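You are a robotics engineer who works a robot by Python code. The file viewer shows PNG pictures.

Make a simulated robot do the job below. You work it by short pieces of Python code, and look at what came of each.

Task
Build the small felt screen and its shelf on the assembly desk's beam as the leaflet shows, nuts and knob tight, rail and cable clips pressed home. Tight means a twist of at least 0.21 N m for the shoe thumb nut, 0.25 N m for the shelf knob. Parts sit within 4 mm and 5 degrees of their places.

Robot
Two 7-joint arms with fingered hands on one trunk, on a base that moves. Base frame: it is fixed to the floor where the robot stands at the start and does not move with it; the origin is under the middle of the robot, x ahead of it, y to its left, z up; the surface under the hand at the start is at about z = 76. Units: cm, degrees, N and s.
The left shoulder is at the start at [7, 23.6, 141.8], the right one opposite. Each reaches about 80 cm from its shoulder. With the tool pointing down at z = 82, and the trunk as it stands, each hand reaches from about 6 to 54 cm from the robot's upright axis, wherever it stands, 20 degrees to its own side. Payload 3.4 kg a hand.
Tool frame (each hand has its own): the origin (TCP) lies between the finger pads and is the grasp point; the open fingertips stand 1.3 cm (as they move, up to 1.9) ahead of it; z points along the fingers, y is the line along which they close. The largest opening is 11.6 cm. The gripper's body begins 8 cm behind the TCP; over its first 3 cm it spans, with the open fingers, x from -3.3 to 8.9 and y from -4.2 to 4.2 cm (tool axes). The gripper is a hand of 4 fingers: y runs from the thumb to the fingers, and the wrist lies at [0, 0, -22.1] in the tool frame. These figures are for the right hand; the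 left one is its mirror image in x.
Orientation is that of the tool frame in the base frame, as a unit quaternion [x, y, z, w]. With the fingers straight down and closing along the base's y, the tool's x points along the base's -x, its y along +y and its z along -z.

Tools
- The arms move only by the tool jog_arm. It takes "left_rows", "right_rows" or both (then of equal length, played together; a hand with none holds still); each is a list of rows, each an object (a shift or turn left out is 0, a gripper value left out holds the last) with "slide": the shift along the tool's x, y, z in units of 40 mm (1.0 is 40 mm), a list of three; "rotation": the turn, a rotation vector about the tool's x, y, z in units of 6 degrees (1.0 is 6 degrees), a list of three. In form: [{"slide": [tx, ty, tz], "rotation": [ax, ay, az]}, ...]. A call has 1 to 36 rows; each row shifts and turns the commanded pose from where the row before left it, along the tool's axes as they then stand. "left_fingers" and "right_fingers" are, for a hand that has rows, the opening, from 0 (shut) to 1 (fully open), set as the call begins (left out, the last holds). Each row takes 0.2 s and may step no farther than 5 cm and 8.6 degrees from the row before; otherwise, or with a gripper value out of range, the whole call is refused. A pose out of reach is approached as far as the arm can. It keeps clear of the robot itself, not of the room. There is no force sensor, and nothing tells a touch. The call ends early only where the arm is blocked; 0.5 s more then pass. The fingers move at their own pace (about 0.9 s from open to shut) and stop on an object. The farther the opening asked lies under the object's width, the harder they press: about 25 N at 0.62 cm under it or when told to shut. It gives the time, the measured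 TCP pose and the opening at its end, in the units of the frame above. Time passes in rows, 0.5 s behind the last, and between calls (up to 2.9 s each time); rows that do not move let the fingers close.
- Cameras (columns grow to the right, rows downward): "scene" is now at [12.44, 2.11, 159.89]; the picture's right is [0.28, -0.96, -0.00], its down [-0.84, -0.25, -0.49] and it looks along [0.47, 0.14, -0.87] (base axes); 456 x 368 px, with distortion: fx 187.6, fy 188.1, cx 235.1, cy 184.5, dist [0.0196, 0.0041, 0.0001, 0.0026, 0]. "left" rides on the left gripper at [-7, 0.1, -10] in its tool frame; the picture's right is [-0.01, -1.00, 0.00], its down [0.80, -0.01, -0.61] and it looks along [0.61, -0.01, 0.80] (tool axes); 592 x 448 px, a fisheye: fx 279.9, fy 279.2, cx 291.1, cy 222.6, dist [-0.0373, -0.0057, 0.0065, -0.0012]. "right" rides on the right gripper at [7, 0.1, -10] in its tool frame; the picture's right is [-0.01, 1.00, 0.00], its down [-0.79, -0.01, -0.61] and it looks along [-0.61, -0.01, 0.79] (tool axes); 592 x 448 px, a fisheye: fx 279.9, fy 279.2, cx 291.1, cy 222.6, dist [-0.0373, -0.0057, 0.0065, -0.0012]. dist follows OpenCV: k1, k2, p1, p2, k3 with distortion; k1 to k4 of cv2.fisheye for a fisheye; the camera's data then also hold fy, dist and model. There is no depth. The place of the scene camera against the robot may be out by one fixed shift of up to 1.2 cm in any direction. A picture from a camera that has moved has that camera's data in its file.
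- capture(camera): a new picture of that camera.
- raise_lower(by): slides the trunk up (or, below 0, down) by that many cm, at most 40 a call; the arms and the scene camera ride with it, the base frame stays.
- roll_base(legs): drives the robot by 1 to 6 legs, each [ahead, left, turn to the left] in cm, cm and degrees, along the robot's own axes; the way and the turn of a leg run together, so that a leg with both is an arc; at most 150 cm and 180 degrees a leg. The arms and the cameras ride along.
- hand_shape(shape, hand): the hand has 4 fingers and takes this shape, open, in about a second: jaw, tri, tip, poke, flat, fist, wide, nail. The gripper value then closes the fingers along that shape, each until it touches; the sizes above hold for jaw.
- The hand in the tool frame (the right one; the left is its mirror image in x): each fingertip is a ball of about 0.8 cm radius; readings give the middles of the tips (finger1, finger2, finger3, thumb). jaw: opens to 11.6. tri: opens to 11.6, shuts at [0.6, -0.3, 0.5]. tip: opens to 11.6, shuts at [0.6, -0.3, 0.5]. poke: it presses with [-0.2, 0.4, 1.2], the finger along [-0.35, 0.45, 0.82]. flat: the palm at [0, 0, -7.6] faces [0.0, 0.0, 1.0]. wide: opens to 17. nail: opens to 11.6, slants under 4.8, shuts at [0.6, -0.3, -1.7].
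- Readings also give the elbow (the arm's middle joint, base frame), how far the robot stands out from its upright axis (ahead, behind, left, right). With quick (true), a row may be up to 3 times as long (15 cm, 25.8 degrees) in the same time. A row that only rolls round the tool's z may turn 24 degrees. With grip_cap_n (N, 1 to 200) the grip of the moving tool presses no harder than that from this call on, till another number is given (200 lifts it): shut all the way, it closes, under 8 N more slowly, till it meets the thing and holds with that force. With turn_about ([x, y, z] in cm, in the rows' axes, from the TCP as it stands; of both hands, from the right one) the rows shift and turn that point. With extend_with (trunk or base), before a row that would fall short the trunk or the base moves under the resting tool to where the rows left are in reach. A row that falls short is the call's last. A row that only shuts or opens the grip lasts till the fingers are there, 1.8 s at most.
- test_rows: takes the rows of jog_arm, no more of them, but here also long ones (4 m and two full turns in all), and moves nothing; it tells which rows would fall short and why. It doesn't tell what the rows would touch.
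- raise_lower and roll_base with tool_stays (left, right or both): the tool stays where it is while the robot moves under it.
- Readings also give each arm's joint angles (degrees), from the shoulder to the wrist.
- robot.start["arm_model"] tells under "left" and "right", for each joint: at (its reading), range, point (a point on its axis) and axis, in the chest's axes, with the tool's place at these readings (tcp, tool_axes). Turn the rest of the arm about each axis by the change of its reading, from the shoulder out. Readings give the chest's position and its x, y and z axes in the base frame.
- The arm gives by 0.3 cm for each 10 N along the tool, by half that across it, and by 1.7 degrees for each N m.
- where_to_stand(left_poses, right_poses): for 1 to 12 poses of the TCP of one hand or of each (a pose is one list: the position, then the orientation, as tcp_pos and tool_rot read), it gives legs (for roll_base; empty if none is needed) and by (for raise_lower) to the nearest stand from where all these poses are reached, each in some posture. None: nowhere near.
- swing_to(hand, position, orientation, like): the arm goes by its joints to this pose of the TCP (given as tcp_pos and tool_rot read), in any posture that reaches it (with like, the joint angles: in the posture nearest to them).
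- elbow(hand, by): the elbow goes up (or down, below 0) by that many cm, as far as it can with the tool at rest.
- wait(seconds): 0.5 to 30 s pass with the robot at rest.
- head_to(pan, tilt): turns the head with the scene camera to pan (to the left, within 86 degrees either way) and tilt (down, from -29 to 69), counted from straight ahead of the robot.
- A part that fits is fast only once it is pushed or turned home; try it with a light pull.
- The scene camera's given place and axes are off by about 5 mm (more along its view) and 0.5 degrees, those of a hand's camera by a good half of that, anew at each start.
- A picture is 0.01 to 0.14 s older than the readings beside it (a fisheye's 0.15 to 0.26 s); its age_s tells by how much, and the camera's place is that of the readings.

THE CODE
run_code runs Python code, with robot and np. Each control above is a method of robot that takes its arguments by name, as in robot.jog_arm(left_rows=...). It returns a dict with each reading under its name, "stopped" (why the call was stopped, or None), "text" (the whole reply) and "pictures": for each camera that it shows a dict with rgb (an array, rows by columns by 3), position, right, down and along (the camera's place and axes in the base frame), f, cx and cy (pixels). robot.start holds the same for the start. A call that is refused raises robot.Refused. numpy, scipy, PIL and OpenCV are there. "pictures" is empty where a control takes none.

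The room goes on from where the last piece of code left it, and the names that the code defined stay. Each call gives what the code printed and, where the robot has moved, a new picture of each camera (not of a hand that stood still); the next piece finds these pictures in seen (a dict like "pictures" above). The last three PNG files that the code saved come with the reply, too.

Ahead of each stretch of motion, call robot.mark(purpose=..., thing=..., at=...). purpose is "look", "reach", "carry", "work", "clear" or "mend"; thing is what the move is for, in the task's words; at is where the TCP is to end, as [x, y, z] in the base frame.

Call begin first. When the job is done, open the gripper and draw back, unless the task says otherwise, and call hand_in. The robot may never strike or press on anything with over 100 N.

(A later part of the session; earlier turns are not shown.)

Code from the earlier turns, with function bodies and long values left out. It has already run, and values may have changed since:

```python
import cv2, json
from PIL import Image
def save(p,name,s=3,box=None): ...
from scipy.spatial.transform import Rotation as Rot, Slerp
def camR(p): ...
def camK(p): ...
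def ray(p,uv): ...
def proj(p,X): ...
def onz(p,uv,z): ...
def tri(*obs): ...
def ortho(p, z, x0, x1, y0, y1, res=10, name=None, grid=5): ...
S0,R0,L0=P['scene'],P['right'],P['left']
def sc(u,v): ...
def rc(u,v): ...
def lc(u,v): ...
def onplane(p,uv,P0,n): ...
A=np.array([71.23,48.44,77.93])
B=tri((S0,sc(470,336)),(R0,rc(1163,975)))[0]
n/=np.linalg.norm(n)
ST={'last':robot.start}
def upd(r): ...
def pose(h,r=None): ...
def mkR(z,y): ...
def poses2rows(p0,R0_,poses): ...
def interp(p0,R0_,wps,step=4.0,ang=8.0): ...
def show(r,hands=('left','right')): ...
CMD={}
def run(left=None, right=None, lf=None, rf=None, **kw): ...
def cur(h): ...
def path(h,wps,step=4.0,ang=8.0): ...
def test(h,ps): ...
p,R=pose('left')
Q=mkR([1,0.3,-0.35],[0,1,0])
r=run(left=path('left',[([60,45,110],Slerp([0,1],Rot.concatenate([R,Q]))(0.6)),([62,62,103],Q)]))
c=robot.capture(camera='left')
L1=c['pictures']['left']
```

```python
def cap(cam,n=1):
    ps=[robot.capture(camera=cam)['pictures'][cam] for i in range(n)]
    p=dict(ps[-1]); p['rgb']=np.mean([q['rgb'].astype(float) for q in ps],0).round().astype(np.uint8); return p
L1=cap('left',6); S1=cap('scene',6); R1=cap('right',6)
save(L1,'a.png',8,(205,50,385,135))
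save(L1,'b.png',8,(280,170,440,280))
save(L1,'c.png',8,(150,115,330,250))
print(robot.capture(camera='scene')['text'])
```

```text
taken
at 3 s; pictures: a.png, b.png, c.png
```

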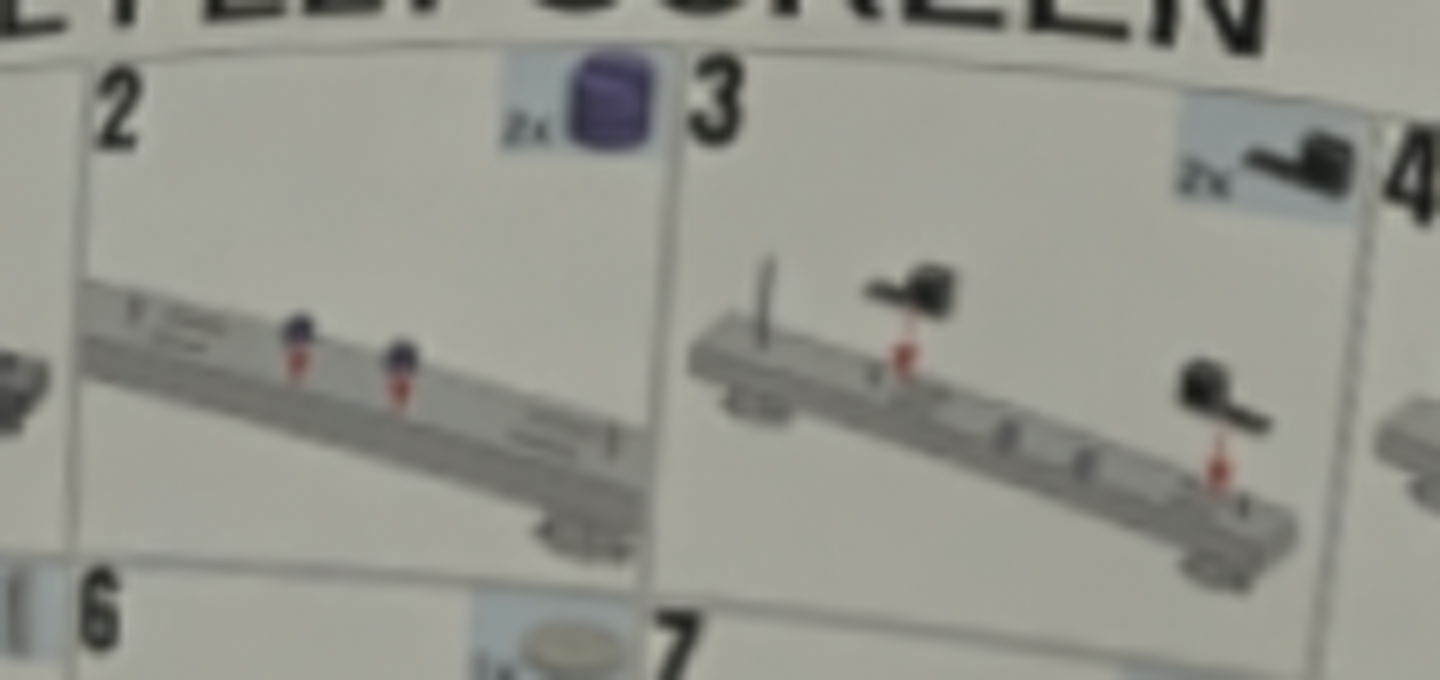

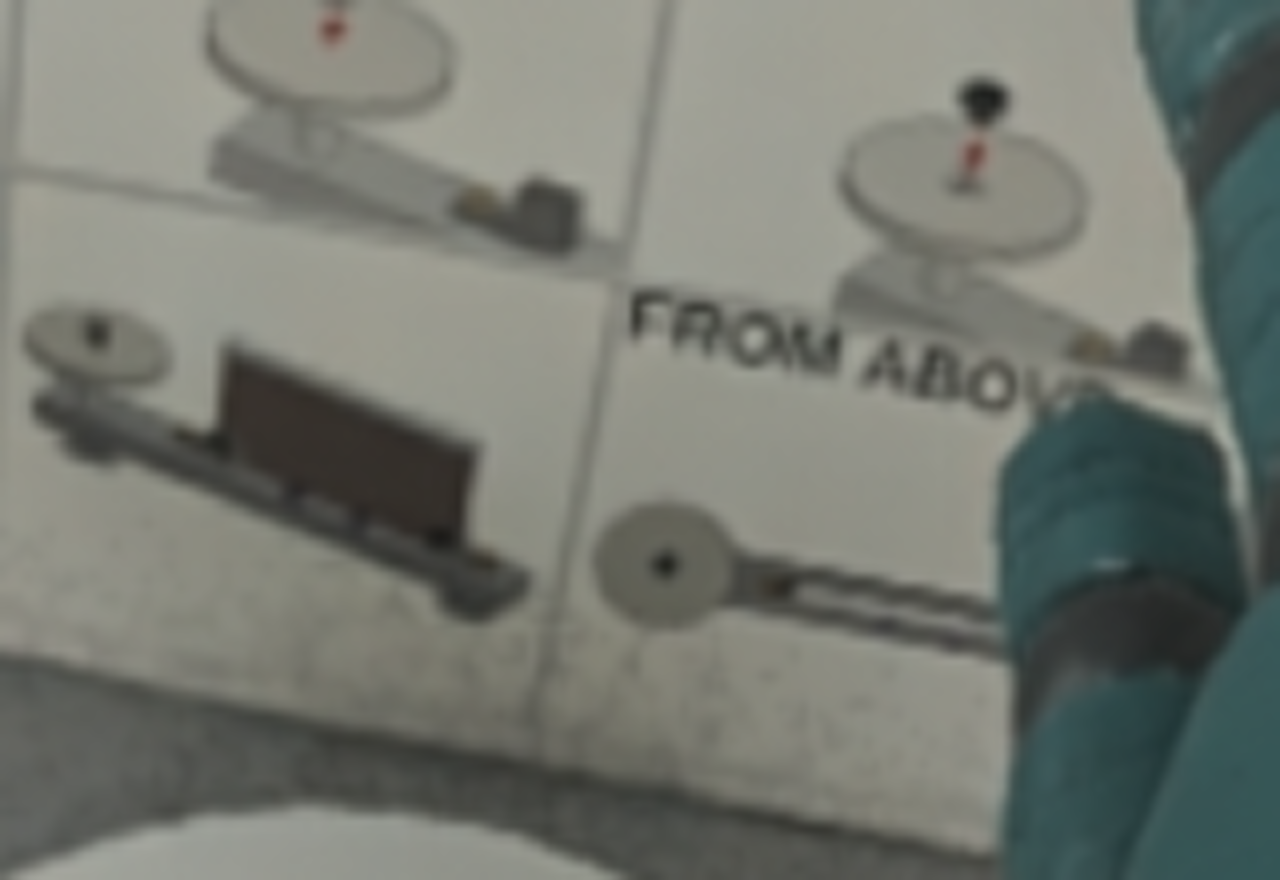

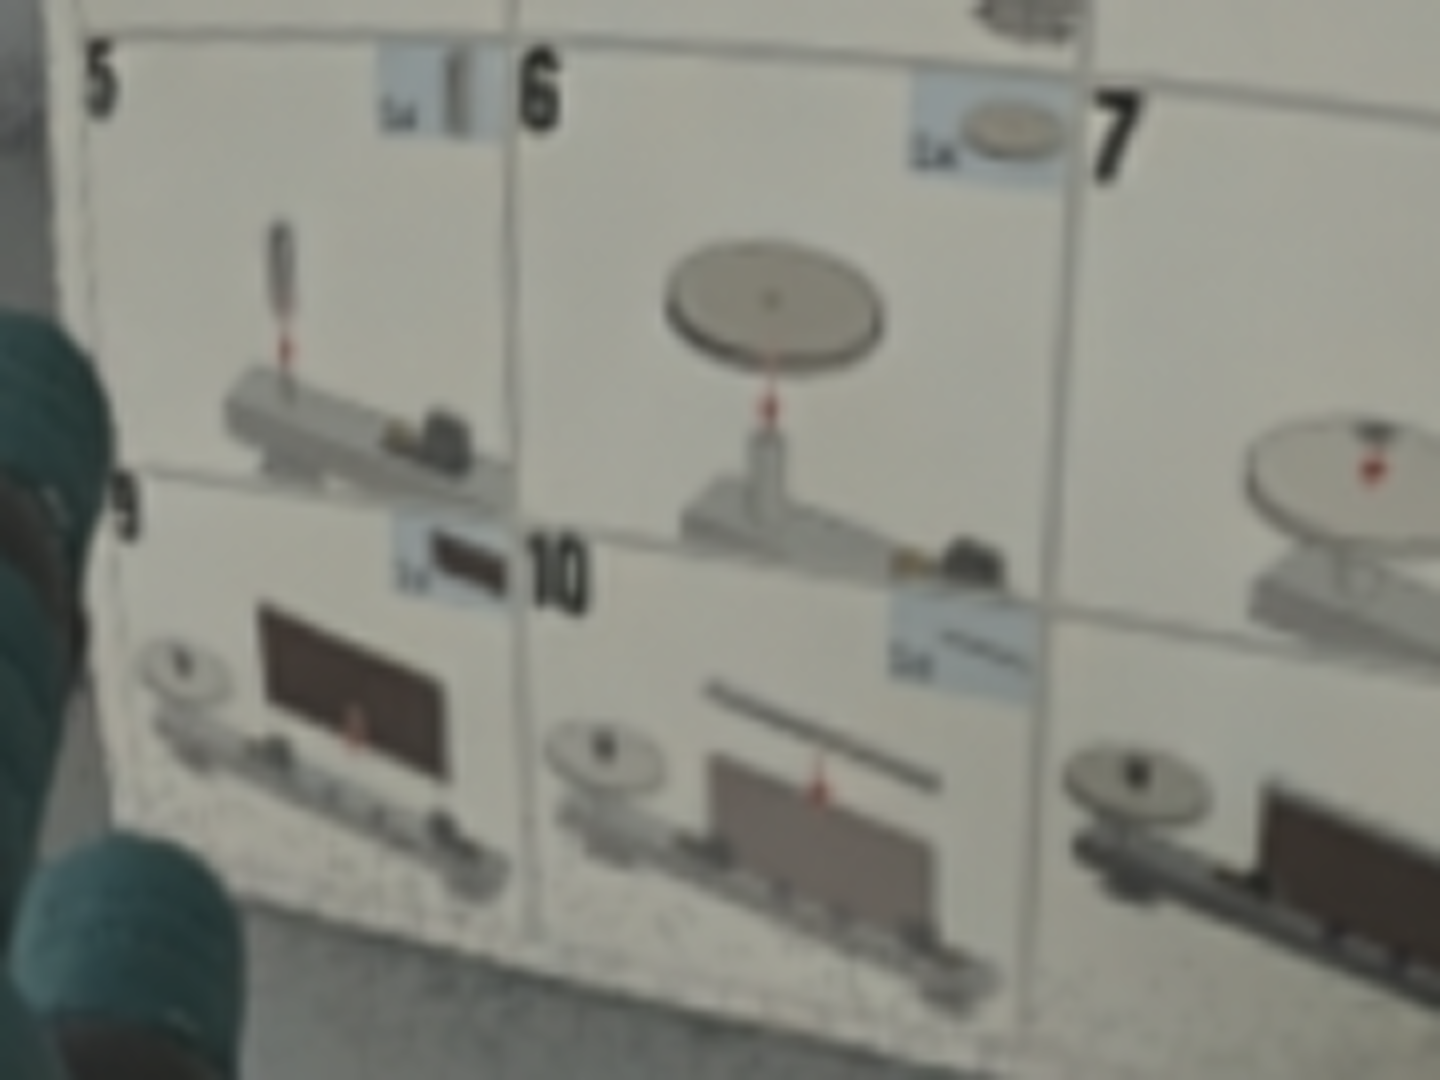

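```python
save(L0,'a.png',4,(250,170,460,380))
save(S1,'b.png',4,(60,50,360,310))
for uv in [(285,200),(300,222),(383,200),(372,220),(313,198),(362,198),(325,338),(388,338),(410,200)]:
    print(uv,[onz(L0,uv,z).round(1).tolist() for z in (0,20,50,76,95)])
AM=robot.start['arm_model']
def fk(h,q,full=False):
    m=AM[h]; R=Rot.identity(); t=np.zeros(3); pts=[];axs=[]
    for i in range(7):
        a=np.array(m['axis'][i]);a/=np.linalg.norm(a); c=np.array(m['point'][i])
        pts.append(R.apply(c)+t); axs.append(R.apply(a))
        Ri=Rot.from_rotvec(a*np.radians(q[i]-m['at'][i]))
        t=t+R.apply(c-Ri.apply(c)); R=R*Ri
    p=R.apply(m['tcp'])+t; Rt=R*Rot.from_matrix(np.array(m['tool_axes']).T)
    return (p,Rt,np.array(pts),np.array(axs)) if full else (p,Rt)
for h in('left','right'):
    p,Rt=fk(h,ST['last'][h+'_joint angles']); C=np.array(ST['last']['chest axes']).T
    print(C@p+ST['last']['chest position'],ST['last'][h+'_tcp_pos'],Rt.as_quat())
```

```text
(285, 200) [[-23.7, 22.3, -0.0], [-10.8, 21.9, 20.0], [8.4, 21.2, 50.0], [25.1, 20.7, 76.0], [37.3, 20.3, 95.0]]
(300, 222) [[-37.9, 14.2, 0.0], [-22.7, 15.1, 20.0], [0.1, 16.5, 50.0], [19.8, 17.7, 76.0], [34.3, 18.6, 95.0]]
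(383, 200) [[-22.7, -30.0, 0.0], [-10.0, -21.8, 20.0], [9.0, -9.5, 50.0], [25.5, 1.2, 76.0], [37.6, 9.0, 95.0]]
(372, 220) [[-36.1, -26.1, 0.0], [-21.2, -18.6, 20.0], [1.1, -7.2, 50.0], [20.5, 2.6, 76.0], [34.7, 9.8, 95.0]]
(313, 198) [[-22.3, 7.9, 0.0], [-9.7, 9.9, 20.0], [9.2, 12.8, 50.0], [25.6, 15.3, 76.0], [37.6, 17.2, 95.0]]
(362, 198) [[-21.8, -18.0, -0.0], [-9.2, -11.8, 20.0], [9.6, -2.4, 50.0], [25.9, 5.7, 76.0], [37.8, 11.6, 95.0]]
(325, 338) [[-167.2, -12.2, 0.0], [-130.7, -6.9, 20.0], [-75.9, 1.0, 50.0], [-28.4, 7.9, 76.0], [6.3, 12.9, 95.0]]
(388, 338) [[-175.9, -74.3, 0.0], [-138.0, -58.8, 20.0], [-81.0, -35.5, 50.0], [-31.7, -15.3, 76.0], [4.4, -0.6, 95.0]]
(410, 200) [[-22.1, -46.2, 0.0], [-9.5, -35.3, 20.0], [9.4, -19.0, 50.0], [25.7, -4.9, 76.0], [37.7, 5.5, 95.0]]
[ 61.83  62.07 103.02] [61.98, 61.99, 102.9] [-0.08  0.81  0.11  0.58]
[ 38.19 -22.69 106.52] [38.47, -22.71, 106.4] [ 0.  1. -0.  0.]
at 3 s; pictures: a.png, b.png
```

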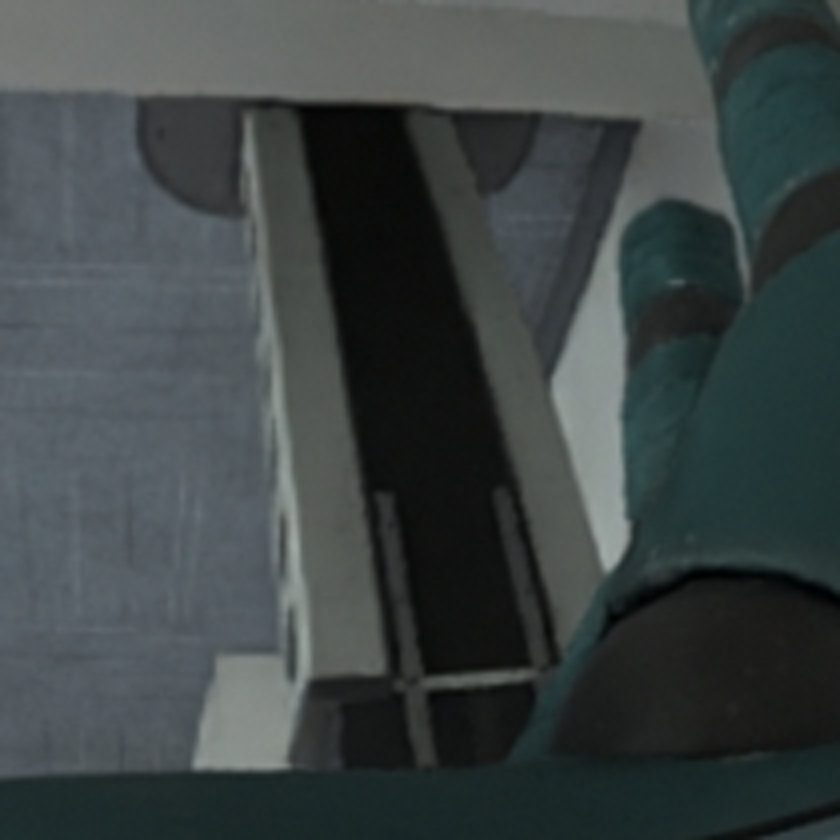

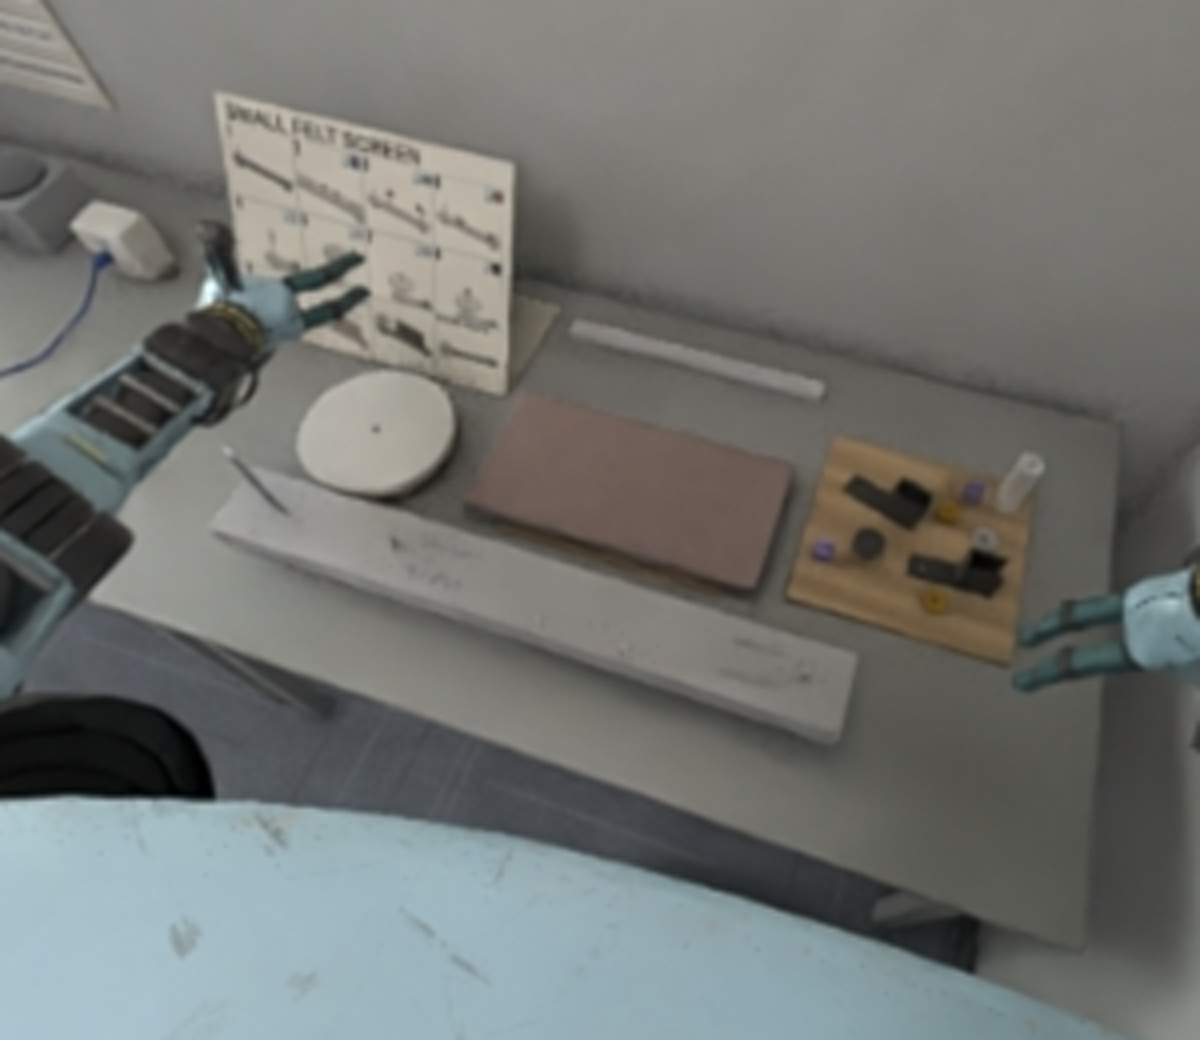

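```python
from scipy.optimize import least_squares
print('chest edge',[onz(S1,uv,z).round(1).tolist() for uv in [(150,253),(250,272),(330,308)] for z in (142,135)])
print('wall floor',onz(L0,(409,201),0),onz(L0,(389,262),0),onz(S1,(60+977/4,50+960/4),0))
print('desk corners',onz(S1,(60+1082/4,50+945/4),76),onz(S1,(60+1120/4,50+423/4),76),onz(S1,(60+95/4,50+603/4),76))
print('rail',onz(S1,(60+572/4,50+325/4),78),onz(S1,(60+825/4,50+385/4),78))
def DOWN(yaw=0): return Rot.from_euler('z',yaw,degrees=True)*Rot.from_quat([0,1,0,0])
def ik(h,p,R,base,q0=None,n=12):
    # base=(x,y,heading,chest z)
    Rb=Rot.from_euler('z',base[2],degrees=True); pc=Rb.inv().apply(np.array(p,float)-[base[0]+.15,base[1],base[3]]); Rc=Rb.inv()*R
    lo,hi=np.array(AM[h]['range']).T; best=[]
    def f(q):
        a,B=fk(h,q); return np.r_[a-pc,np.degrees((B*Rc.inv()).as_rotvec())*.5,0.002*(q-(lo+hi)/2)/(hi-lo)*10]
    rs=np.random.RandomState(0)
    for i in range(n):
        s=np.clip(q0,lo+3,hi-3) if (q0 is not None and i==0) else lo+(hi-lo)*rs.uniform(.2,.8,7)
        o=least_squares(f,s,bounds=(lo+2,hi-2),max_nfev=40)
        e=np.linalg.norm(o.fun[:6]); best.append((e,o.x))
        if e<0.05: break
    e,q=min(best,key=lambda t:t[0]); el=fk(h,q,True)[2][3]
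    return e,q,Rb.apply(el)+[base[0],base[1],base[3]]
T={'clip1':[59.7,0,78],'clip2':[74.3,-16.5,78],'pin1':[38,17,87],'pin2':[38.3,27.5,87],'shoe1':[61,-18,80],'studR':[40.3,-1,87]}
def Q4(R): return R.as_quat().tolist()
print(robot.where_to_stand(right_poses=[v+Q4(DOWN()) for v in T.values()])['text'])
print(robot.where_to_stand(right_poses=[T[k]+Q4(DOWN()) for k in('clip1','clip2','pin1','pin2')])['text'])
for base in [(15,8,15,126),(16,12,10,124)]:
    print(base)
    for k,v in T.items():
        e,q,el=ik('right',v,DOWN(),base,[30,30,-17,90,33,-80,-59],3); print(' ',k,round(e,2),q.round(),el.round())
```

```text
chest edge [[13.1, 10.4, 142.0], [13.3, 13.6, 135.0], [14.2, 1.4, 142.0], [14.8, 1.1, 135.0], [13.5, -5.2, 142.0], [13.9, -8.2, 135.0]]
wall floor [-22.77 -45.77   0.  ] [-70.07 -44.86   0.  ] [ 27.68 -46.23   0.  ]
desk corners [ 24.7  -32.73  76.  ] [ 91.56 -34.91  76.  ] [28.08 83.41 76.  ]
rail [85.73 43.86 78.  ] [85.09  5.48 78.  ]
legs: [[22.5, 7.5, 0.0], [0.0, 0.0, 30.0]]
by: -10.0
legs: [[22.5, 7.5, 0.0], [0.0, 0.0, 15.0]]
by: -20.0
(15, 8, 15, 126)
  clip1 0.0 [ 18.  32. -43.  95.  36. -88. -37.] [ 40. -23. 104.]
  clip2 0.0 [ 32.  35. -30.  57.  44. -79. -73.] [ 45. -23. 108.]
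  pin1 0.0 [  25.   11.  -73.  115.   29. -109.    7.] [ 40. -12. 102.]
  pin2 0.0 [  29.  -10.  -73.   89.   26. -106.    4.] [ 39.  -2. 103.]
  shoe1 0.0 [  6.  62. -32. 101.  56. -74. -50.] [ 37. -35. 112.]
  studR 0.06 [ 18.  55. -67. 142.  36. -94.   1.] [ 39. -31. 109.]
(16, 12, 10, 124)
  clip1 0.0 [ 18.  34. -42.  99.  37. -90. -41.] [ 38. -22. 102.]
  clip2 0.0 [ 36.  34. -31.  57.  44. -82. -77.] [ 45. -21. 106.]
  pin1 0.0 [  30.   15.  -78.  122.   35. -110.   10.] [ 41. -12. 101.]
  pin2 0.0 [  31.   -6.  -77.   99.   31. -109.    6.] [ 40.  -2. 101.]
  shoe1 0.0 [ 10.  63. -32. 101.  59. -76. -55.] [ 35. -33. 111.]
  studR 1.99 [ 40.  60. -84. 142.  47. -88.   2.] [ 41. -30. 112.]
at 3 s; pictures: scene
```

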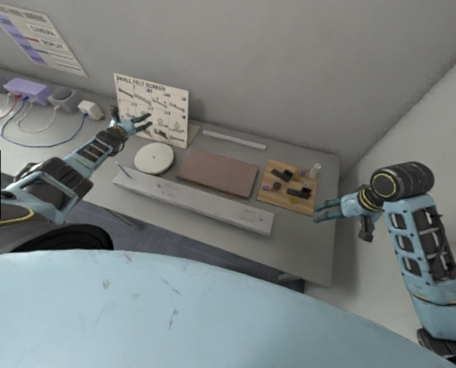

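```python
print('leg',onz(S1,(60+322/4,50+712/4),0), onz(S1,(60+885/4,50+912/4),0))
p,R=cur('left')
for tgt,Q in [([38,32,124],mkR([0.25,-0.8,-0.5],[1,0.3,0])),([40,30,124],mkR([0.5,-0.7,-0.5],[0.8,0.6,0])),([40,32,124],mkR([0.5,-0.7,-0.5],[0,0,1]))]:
    ps=path('left',[(tgt,Q)]); test('left',ps)
    e,q,el=ik('left',tgt,Q,(0.2,0.1,0,141.8),ST['last']['left_joint angles'],3); print(e,q,el)
    print('cam',np.array(tgt)+Q.apply([-7,0,-10]),Q.apply([.61,0,.8]))
for base in [(14,10,15,127),(14,10,15,130)]:
    print(base)
    for k,v in T.items():
      for dz in (0,10):
        e,q,el=ik('right',np.array(v)+[0,0,dz],DOWN(),base,[30,30,-17,90,33,-80,-59],2); print(' ',k,dz,round(e,2),q.round(),el.round())
```

```text
leg [34.14 93.83  0.  ] [ 30.54 -28.84   0.  ]
11 every row is in reach
2.832705185192684e-06 [  -5.64  126.83  -36.46  111.8  -162.    -58.55  -39.77] [ 10.6   46.62 156.57]
cam [ 36.47  36.76 135.13] [ 0.12 -0.36 -0.93]
12 every row is in reach
3.7601058029045523e-06 [  12.28  123.36  -47.1   125.47 -159.63  -35.74  -31.81] [  5.91  47.7  155.22]
cam [ 37.09  34.22 135.08] [ 0.22 -0.32 -0.93]
17 every row is in reach
3.720221519553807e-06 [  13.68  122.91  -49.3   122.08 -162.    -39.23 -121.12] [  5.56  47.85 154.93]
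cam [ 29.28  34.97 129.03] [ 0.9  -0.21 -0.4 ]
(14, 10, 15, 127)
  clip1 0 0.0 [ 16.  33. -39.  93.  36. -86. -41.] [ 39. -22. 105.]
  clip1 10 0.0 [ 28.  44. -46. 108.  50. -95. -30.] [ 42. -25. 109.]
  clip2 0 0.0 [ 35.  32. -27.  49.  42. -77. -79.] [ 45. -20. 109.]
  clip2 10 0.0 [ 37.  45. -32.  69.  53. -90. -69.] [ 45. -25. 112.]
  pin1 0 0.0 [  23.   16.  -72.  117.   28. -108.    4.] [ 39. -13. 102.]
  pin1 10 0.0 [  54.   17.  -82.  126.   60. -107.   28.] [ 49. -10. 112.]
  pin2 0 0.0 [  29.   -5.  -73.   92.   27. -105.    3.] [ 38.  -3. 104.]
  pin2 10 0.0 [ 67.  -3. -88. 101.  68. -97.  27.] [ 50.  -1. 116.]
  shoe1 0 0.0 [  8.  63. -34.  96.  59. -71. -53.] [ 37. -33. 114.]
  shoe1 10 0.0 [  6.  74. -24. 110.  69. -79. -49.] [ 37. -35. 119.]
  studR 0 0.0 [  7.  57. -56. 141.  35. -92.  -5.] [ 36. -31. 111.]
  studR 10 4.6 [  95.   54. -118.  142.   78.  -75.   14.] [ 49. -26. 127.]
(14, 10, 15, 130)
  clip1 0 0.0 [ 16.  30. -40.  87.  34. -81. -43.] [ 38. -21. 107.]
  clip1 10 0.0 [ 23.  40. -42. 104.  45. -93. -34.] [ 41. -24. 110.]
  clip2 0 0.0 [ 39.  30. -34.  38.  46. -70. -81.] [ 46. -19. 112.]
  clip2 10 0.0 [ 35.  41. -29.  65.  49. -87. -72.] [ 45. -24. 114.]
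  pin1 0 0.0 [  16.   15.  -69.  113.   21. -104.   -2.] [ 36. -13. 104.]
  pin1 10 0.0 [  41.   16.  -78.  124.   48. -111.   20.] [ 46. -11. 110.]
  pin2 0 0.0 [  19.   -8.  -67.   88.   15. -103.   -5.] [ 35.  -3. 105.]
  pin2 10 0.0 [  53.   -3.  -83.   99.   54. -103.   21.] [ 47.  -1. 114.]
  shoe1 0 0.0 [  8.  59. -36.  90.  56. -68. -55.] [ 37. -32. 115.]
  shoe1 10 0.0 [  4.  70. -25. 106.  65. -78. -51.] [ 36. -35. 120.]
  studR 0 0.0 [  1.  54. -54. 136.  30. -89.  -9.] [ 34. -31. 112.]
  studR 10 3.51 [ 55.  59. -88. 142.  61. -89.   8.] [ 45. -29. 121.]
at 3 s; pictures: scene
```

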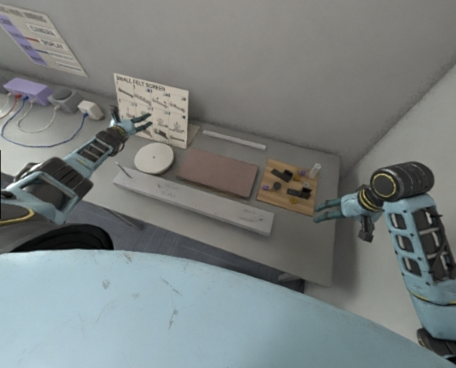

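```python
robot.mark(purpose='clear',thing='leaflet',at=[39,34,122])
ps=path('left',[([39,34,122],mkR([0.25,-0.8,-0.5],[1,0.3,0]))])
t=test('left',ps)
if 'every row' in t:
    r=run(left=ps); show(r)
```

```text
11 every row is in reach
left at [ 39.05  34.12 122.08] err [0.05 0.12 0.08] roterr [-0.07 -0.04  0.2 ] w 11.57 q [-16.4, 128.6, -33.9, 105.7, -155.1, -62.5, -47.2]
t 6.3 stopped None
left [39.05, 34.12, 122.08] [0.516, 0.7, -0.291, 0.4] w 11.57 q [-16.4, 128.6, -33.9, 105.7, -155.1, -62.5, -47.2] elbow [13.94, 45.98, 156.22]
right [38.4, -22.72, 106.47] [0.0, 1.0, -0.001, -0.002] w 11.62 q [7.6, 28.9, -17.2, 120.2, 33.3, -115.1, -59.0] elbow [12.85, -35.89, 118.3]
base [0.23, 0.15, 0.1] chest [0.32, 0.08, 141.81]
at 6 s; pictures: scene, left
```

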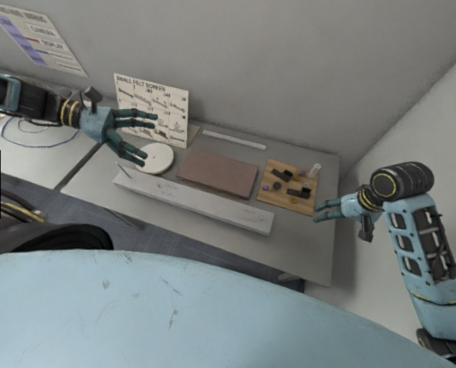

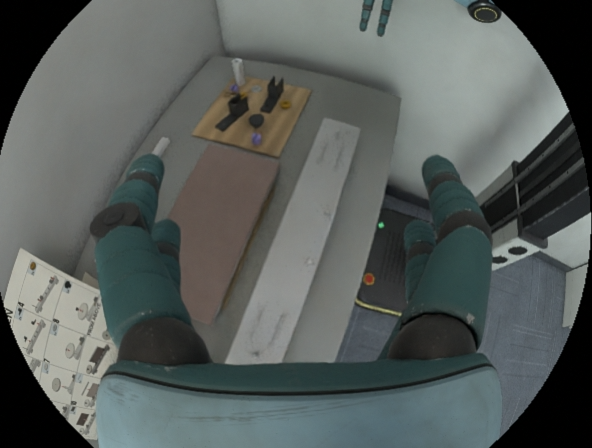

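```python
L2=cap('left',4)
def goto_base(x,y,hd,**kw):
    bx,by,bh=ST['last']['robot x, y, heading']; dh=hd-bh
    d=Rot.from_euler('z',-(bh+dh/2),degrees=True).apply([x-bx,y-by,0]); k=1/np.sinc(np.radians(dh/2)/np.pi)
    r=upd(robot.roll_base(legs=[[float(d[0]*k),float(d[1]*k),float(dh)]],**kw)); CMD.clear(); show(r); return r
def trunk(by,**kw):
    r=upd(robot.raise_lower(by=by,**kw)); CMD.clear(); show(r); return r
robot.mark(purpose='reach',thing='cable clip',at=[57,-2,93.5])
r=goto_base(14,10,15)
R2=cap('right',4)
r=trunk(-13)
r=upd(robot.hand_shape(shape='tri',hand='right')); print(r['right_fingertips'],r['right_width'])
R3=cap('right',4); L3=cap('left',4)
save(R2,'a.png',2.5); save(R3,'b.png',2.5)
```

```text
t 8.7 stopped None
left [42.54, 52.73, 122.0] [0.424, 0.759, -0.238, 0.433] w 11.57 q [-16.7, 128.6, -33.7, 105.4, -155.4, -62.8, -47.1] elbow [15.48, 57.7, 156.15]
right [56.59, -2.53, 106.46] [-0.129, 0.992, 0.0, 0.0] w 11.62 q [7.6, 28.9, -17.2, 120.1, 33.3, -115.1, -59.0] elbow [35.43, -22.02, 118.23]
base [13.84, 9.95, 14.9] chest [13.8, 9.76, 141.75]
t 10.7 stopped None
left [42.52, 52.64, 108.98] [0.423, 0.76, -0.237, 0.432] w 11.57 q [-16.6, 128.7, -33.8, 105.5, -155.3, -62.9, -47.2] elbow [15.11, 57.68, 143.59]
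right [56.65, -2.45, 93.53] [-0.129, 0.992, 0.0, 0.0] w 11.62 q [7.7, 28.9, -17.0, 120.2, 33.4, -115.2, -59.0] elbow [35.39, -21.94, 104.95]
base [13.84, 9.95, 14.9] chest [13.85, 9.92, 128.82]
[[1.92, 6.6, 0.52], [-1.93, 6.59, 0.46], [-1.9, -6.62, 0.48], [1.86, -6.61, 0.53]] 11.62
at 12 s; pictures: scene, right, left, a.png, b.png
```

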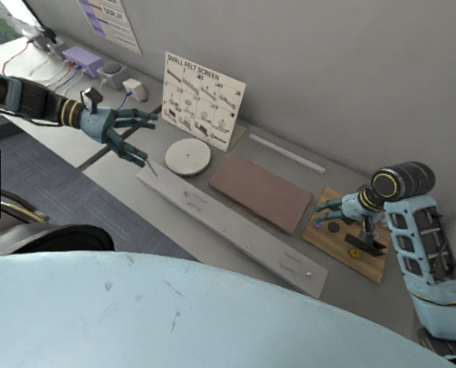

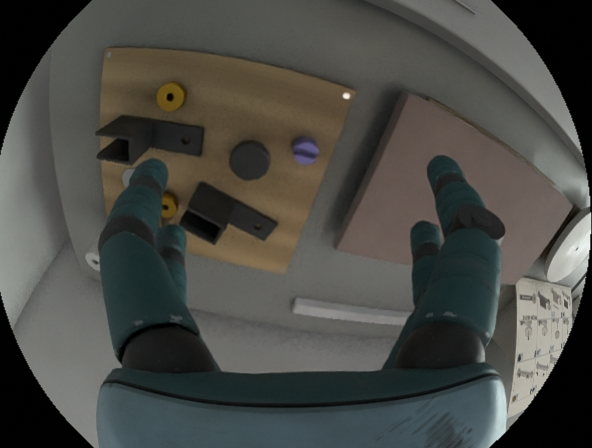

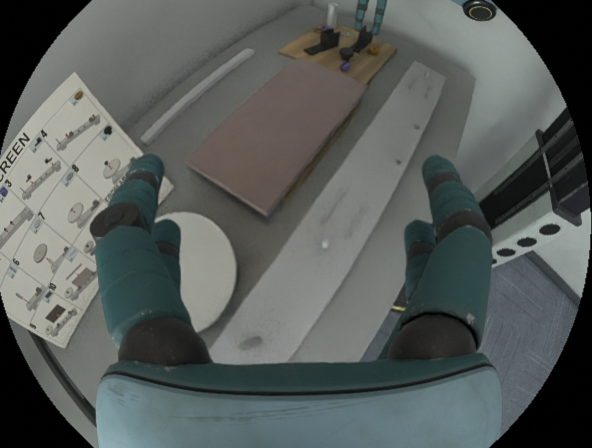

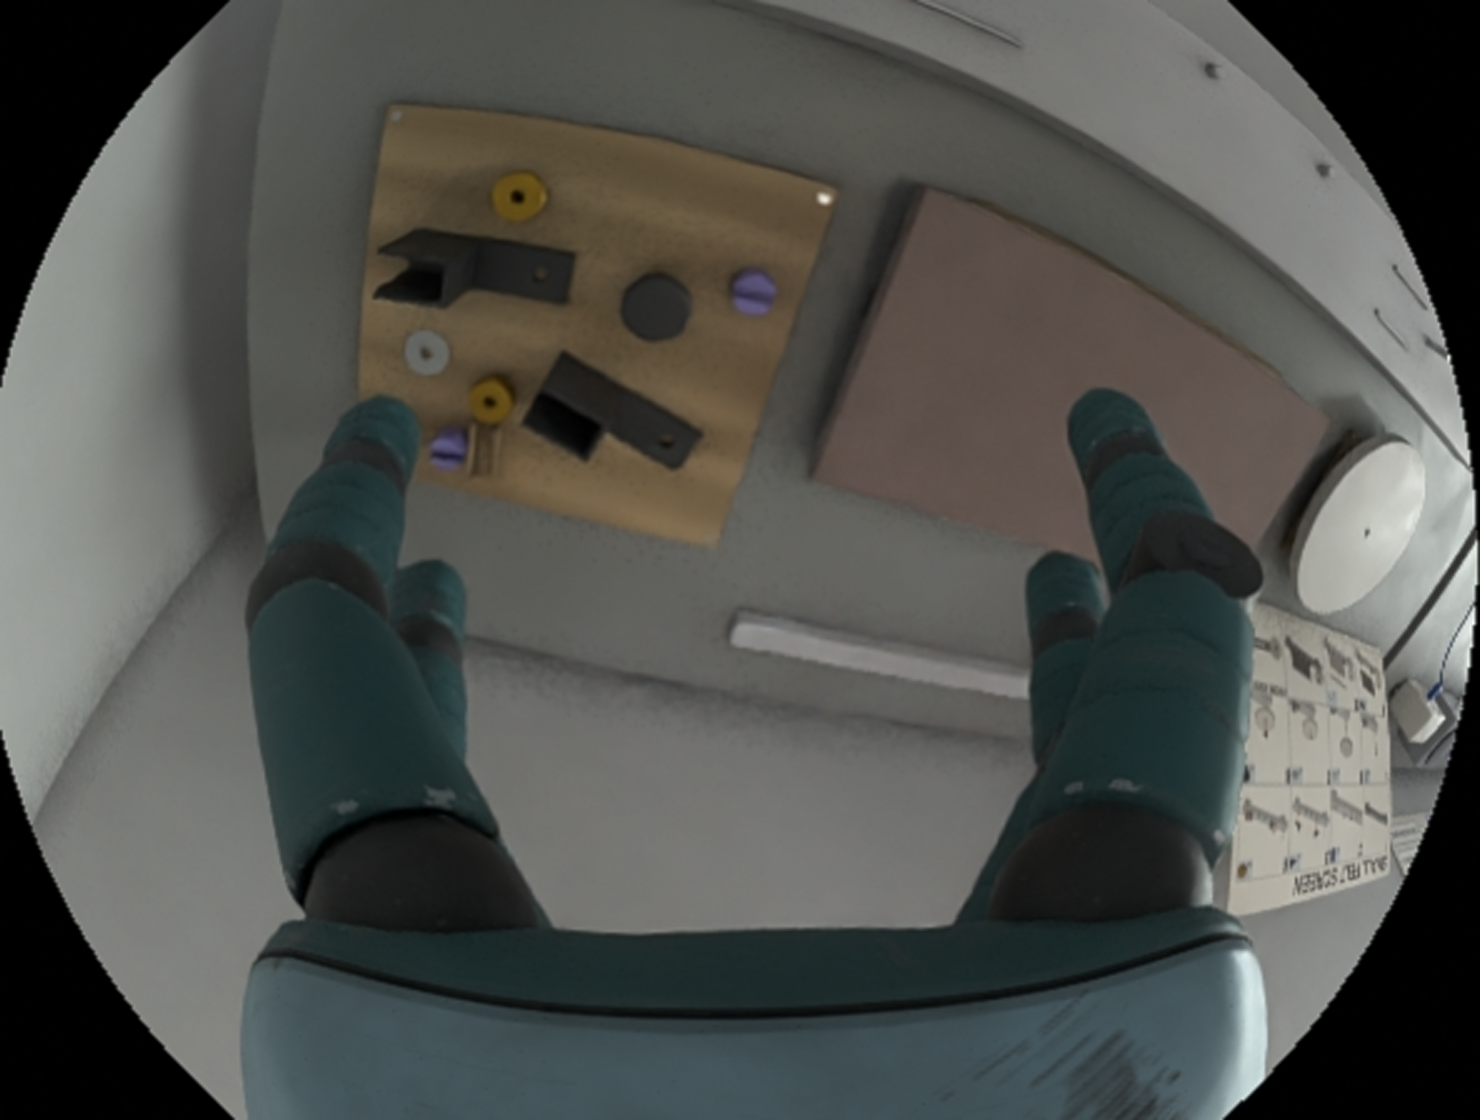

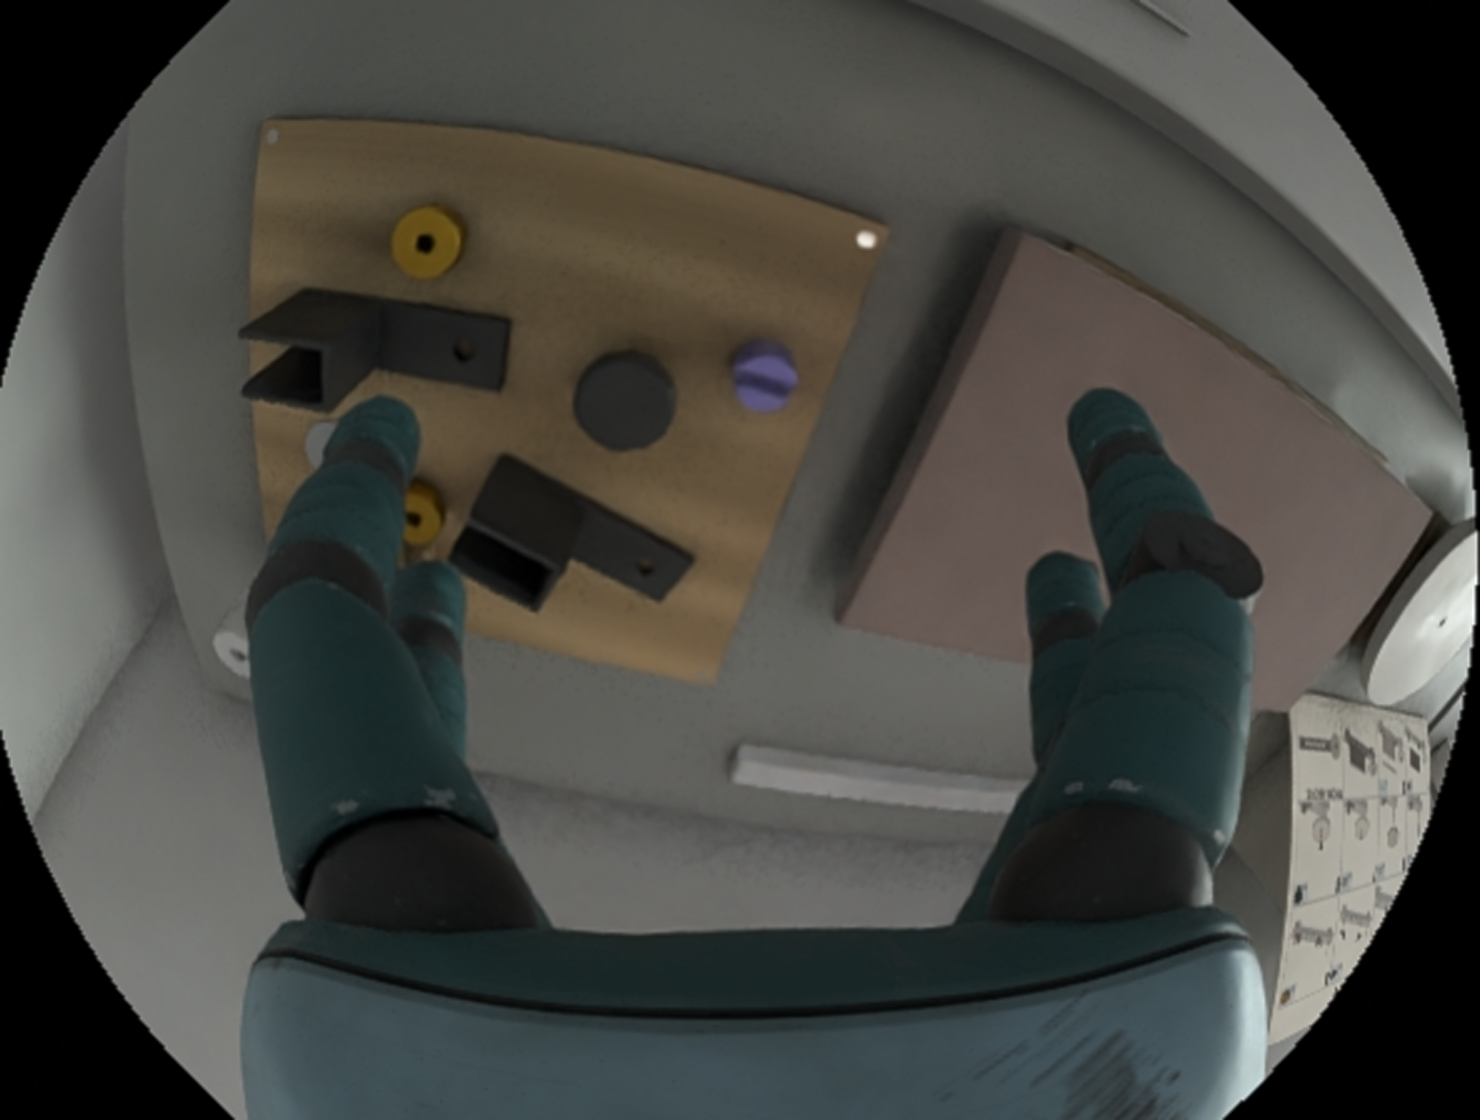

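```python
def crop(p,c,r=30,s=10,marks=None,gain=1.0,ticks=True):
    x0,y0=int(round(c[0]))-r,int(round(c[1]))-r
    M=np.array([[1/s,0,x0-.5+.5/s],[0,1/s,y0-.5+.5/s]])
    n=(2*r+1)*s
    im=cv2.warpAffine(p['rgb'],M,(n,n),flags=cv2.INTER_CUBIC|cv2.WARP_INVERSE_MAP)
    im=np.clip(im.astype(float)*gain,0,255).astype(np.uint8)
    if ticks:
        for u in range((x0+9)//10*10,x0+2*r+1,10):
            X=int((u-x0+.5)*s); cv2.line(im,(X,0),(X,8),(255,255,0),1); cv2.putText(im,str(u),(X-12,20),0,0.4,(255,255,0),1)
        for v in range((y0+9)//10*10,y0+2*r+1,10):
            Y=int((v-y0+.5)*s); cv2.line(im,(0,Y),(8,Y),(255,255,0),1); cv2.putText(im,str(v),(10,Y+4),0,0.4,(255,255,0),1)
    for m in (marks or []):
        pts,col=m if isinstance(m,tuple) else (m,(255,0,0))
        for u,v in np.atleast_2d(pts): cv2.circle(im,(int((u-x0+.5)*s),int((v-y0+.5)*s)),1,col,-1)
    return im
def sheet(ims,name,cols=3):
    h=max(i.shape[0] for i in ims);w=max(i.shape[1] for i in ims); rows=(len(ims)+cols-1)//cols
    o=np.zeros((rows*(h+4),cols*(w+4),3),np.uint8)
    for k,i in enumerate(ims): o[k//cols*(h+4):k//cols*(h+4)+i.shape[0],k%cols*(w+4):k%cols*(w+4)+i.shape[1]]=i
    Image.fromarray(o).save(name)
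def blob(p,uv,r=4,sign=-1,ch=None):
    g=p['rgb'].astype(float); g=g.mean(2) if ch is None else g@np.array(ch,float)
    c=np.array(uv,float)
    for it in range(5):
        Y,X=np.mgrid[int(c[1])-r-3:int(c[1])+r+4,int(c[0])-r-3:int(c[0])+r+4]; d=np.hypot(X-c[0],Y-c[1]); v=g[Y,X]*sign
        bg=np.median(v[(d>r)&(d<=r+1.5)]); pk=v[d<=r].max(); w=np.clip(v-bg-.25*(pk-bg),0,None)*(d<=r+.5)
        c=np.array([(w*X).sum(),(w*Y).sum()])/w.sum()
    return c
def f25(u,v): return ((u+.5)/2.5-.5,(v+.5)/2.5-.5)
OBS={'nut1':[(R1,blob(R1,rc(338,578),4)),(R2,blob(R2,f25(517,196),4)),(R3,blob(R3,f25(425,243),5))],
 'nut2':[(R1,blob(R1,rc(310,802),3)),(R2,blob(R2,f25(489,402),3))],
 'scrR':[(R1,blob(R1,rc(123,473),3,1,[0,0,1])),(R2,blob(R2,f25(396,115),3,1,[0,0,1])),(R3,blob(R3,f25(272,135),4,1,[0,0,1]))],
 'scrL':[(R2,blob(R2,f25(824,198),4,1,[0,0,1])),(R3,blob(R3,f25(866,239),5,1,[0,0,1]))],
 'shelf':[(R1,blob(R1,rc(1283,638),2)),(R2,blob(R2,f25(1367,533),2)),(R3,blob(R3,f25(1443,623),2))],
 'tube':[(R1,blob(R1,rc(172,980),2)),(R3,blob(R3,f25(238,656),3))]}
for k,o in OBS.items(): print(k,tri(*o))
sheet([crop(R3,(305,150),25,9,gain=1.3),crop(R2,(185,175),25,9,gain=1.3),crop(R3,(250,160),25,9,gain=2),crop(R3,(171,97),25,9,gain=1.3),crop(R2,(170,141),25,9,gain=1.3),crop(R2,(485,28),25,9,gain=1.5)],'a.png')
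sheet([crop(R3,(150,140),60,6,gain=2.2),crop(R3,(228,212),60,6,gain=2.2)],'b.png',2)
save(L3,'c.png',6,(270,0,460,180))
```

```text
nut1 (array([ 56.71, -14.25,  78.46]), [[-0.1, 0.2], [0.1, 0.2], [0.1, -0.4]])
nut2 (array([ 69.68, -14.26,  78.63]), [[-0.1, 0.1], [0.1, -0.0]])
scrR (array([ 52.6 , -23.16,  77.08]), [[-0.1, 0.1], [0.2, 0.3], [-0.1, -0.6]])
scrL (array([53.31,  1.99, 77.97]), [[-0.5, 0.0], [0.7, 0.0]])
shelf (array([58.84, 61.44, 79.91]), [[-0.4, 0.1], [0.6, 0.6], [0.0, -0.7]])
tube (array([ 73.92, -21.07,  85.9 ]), [[-0.0, 0.1], [0.1, -0.2]])
at 12 s; pictures: a.png, b.png, c.png
```

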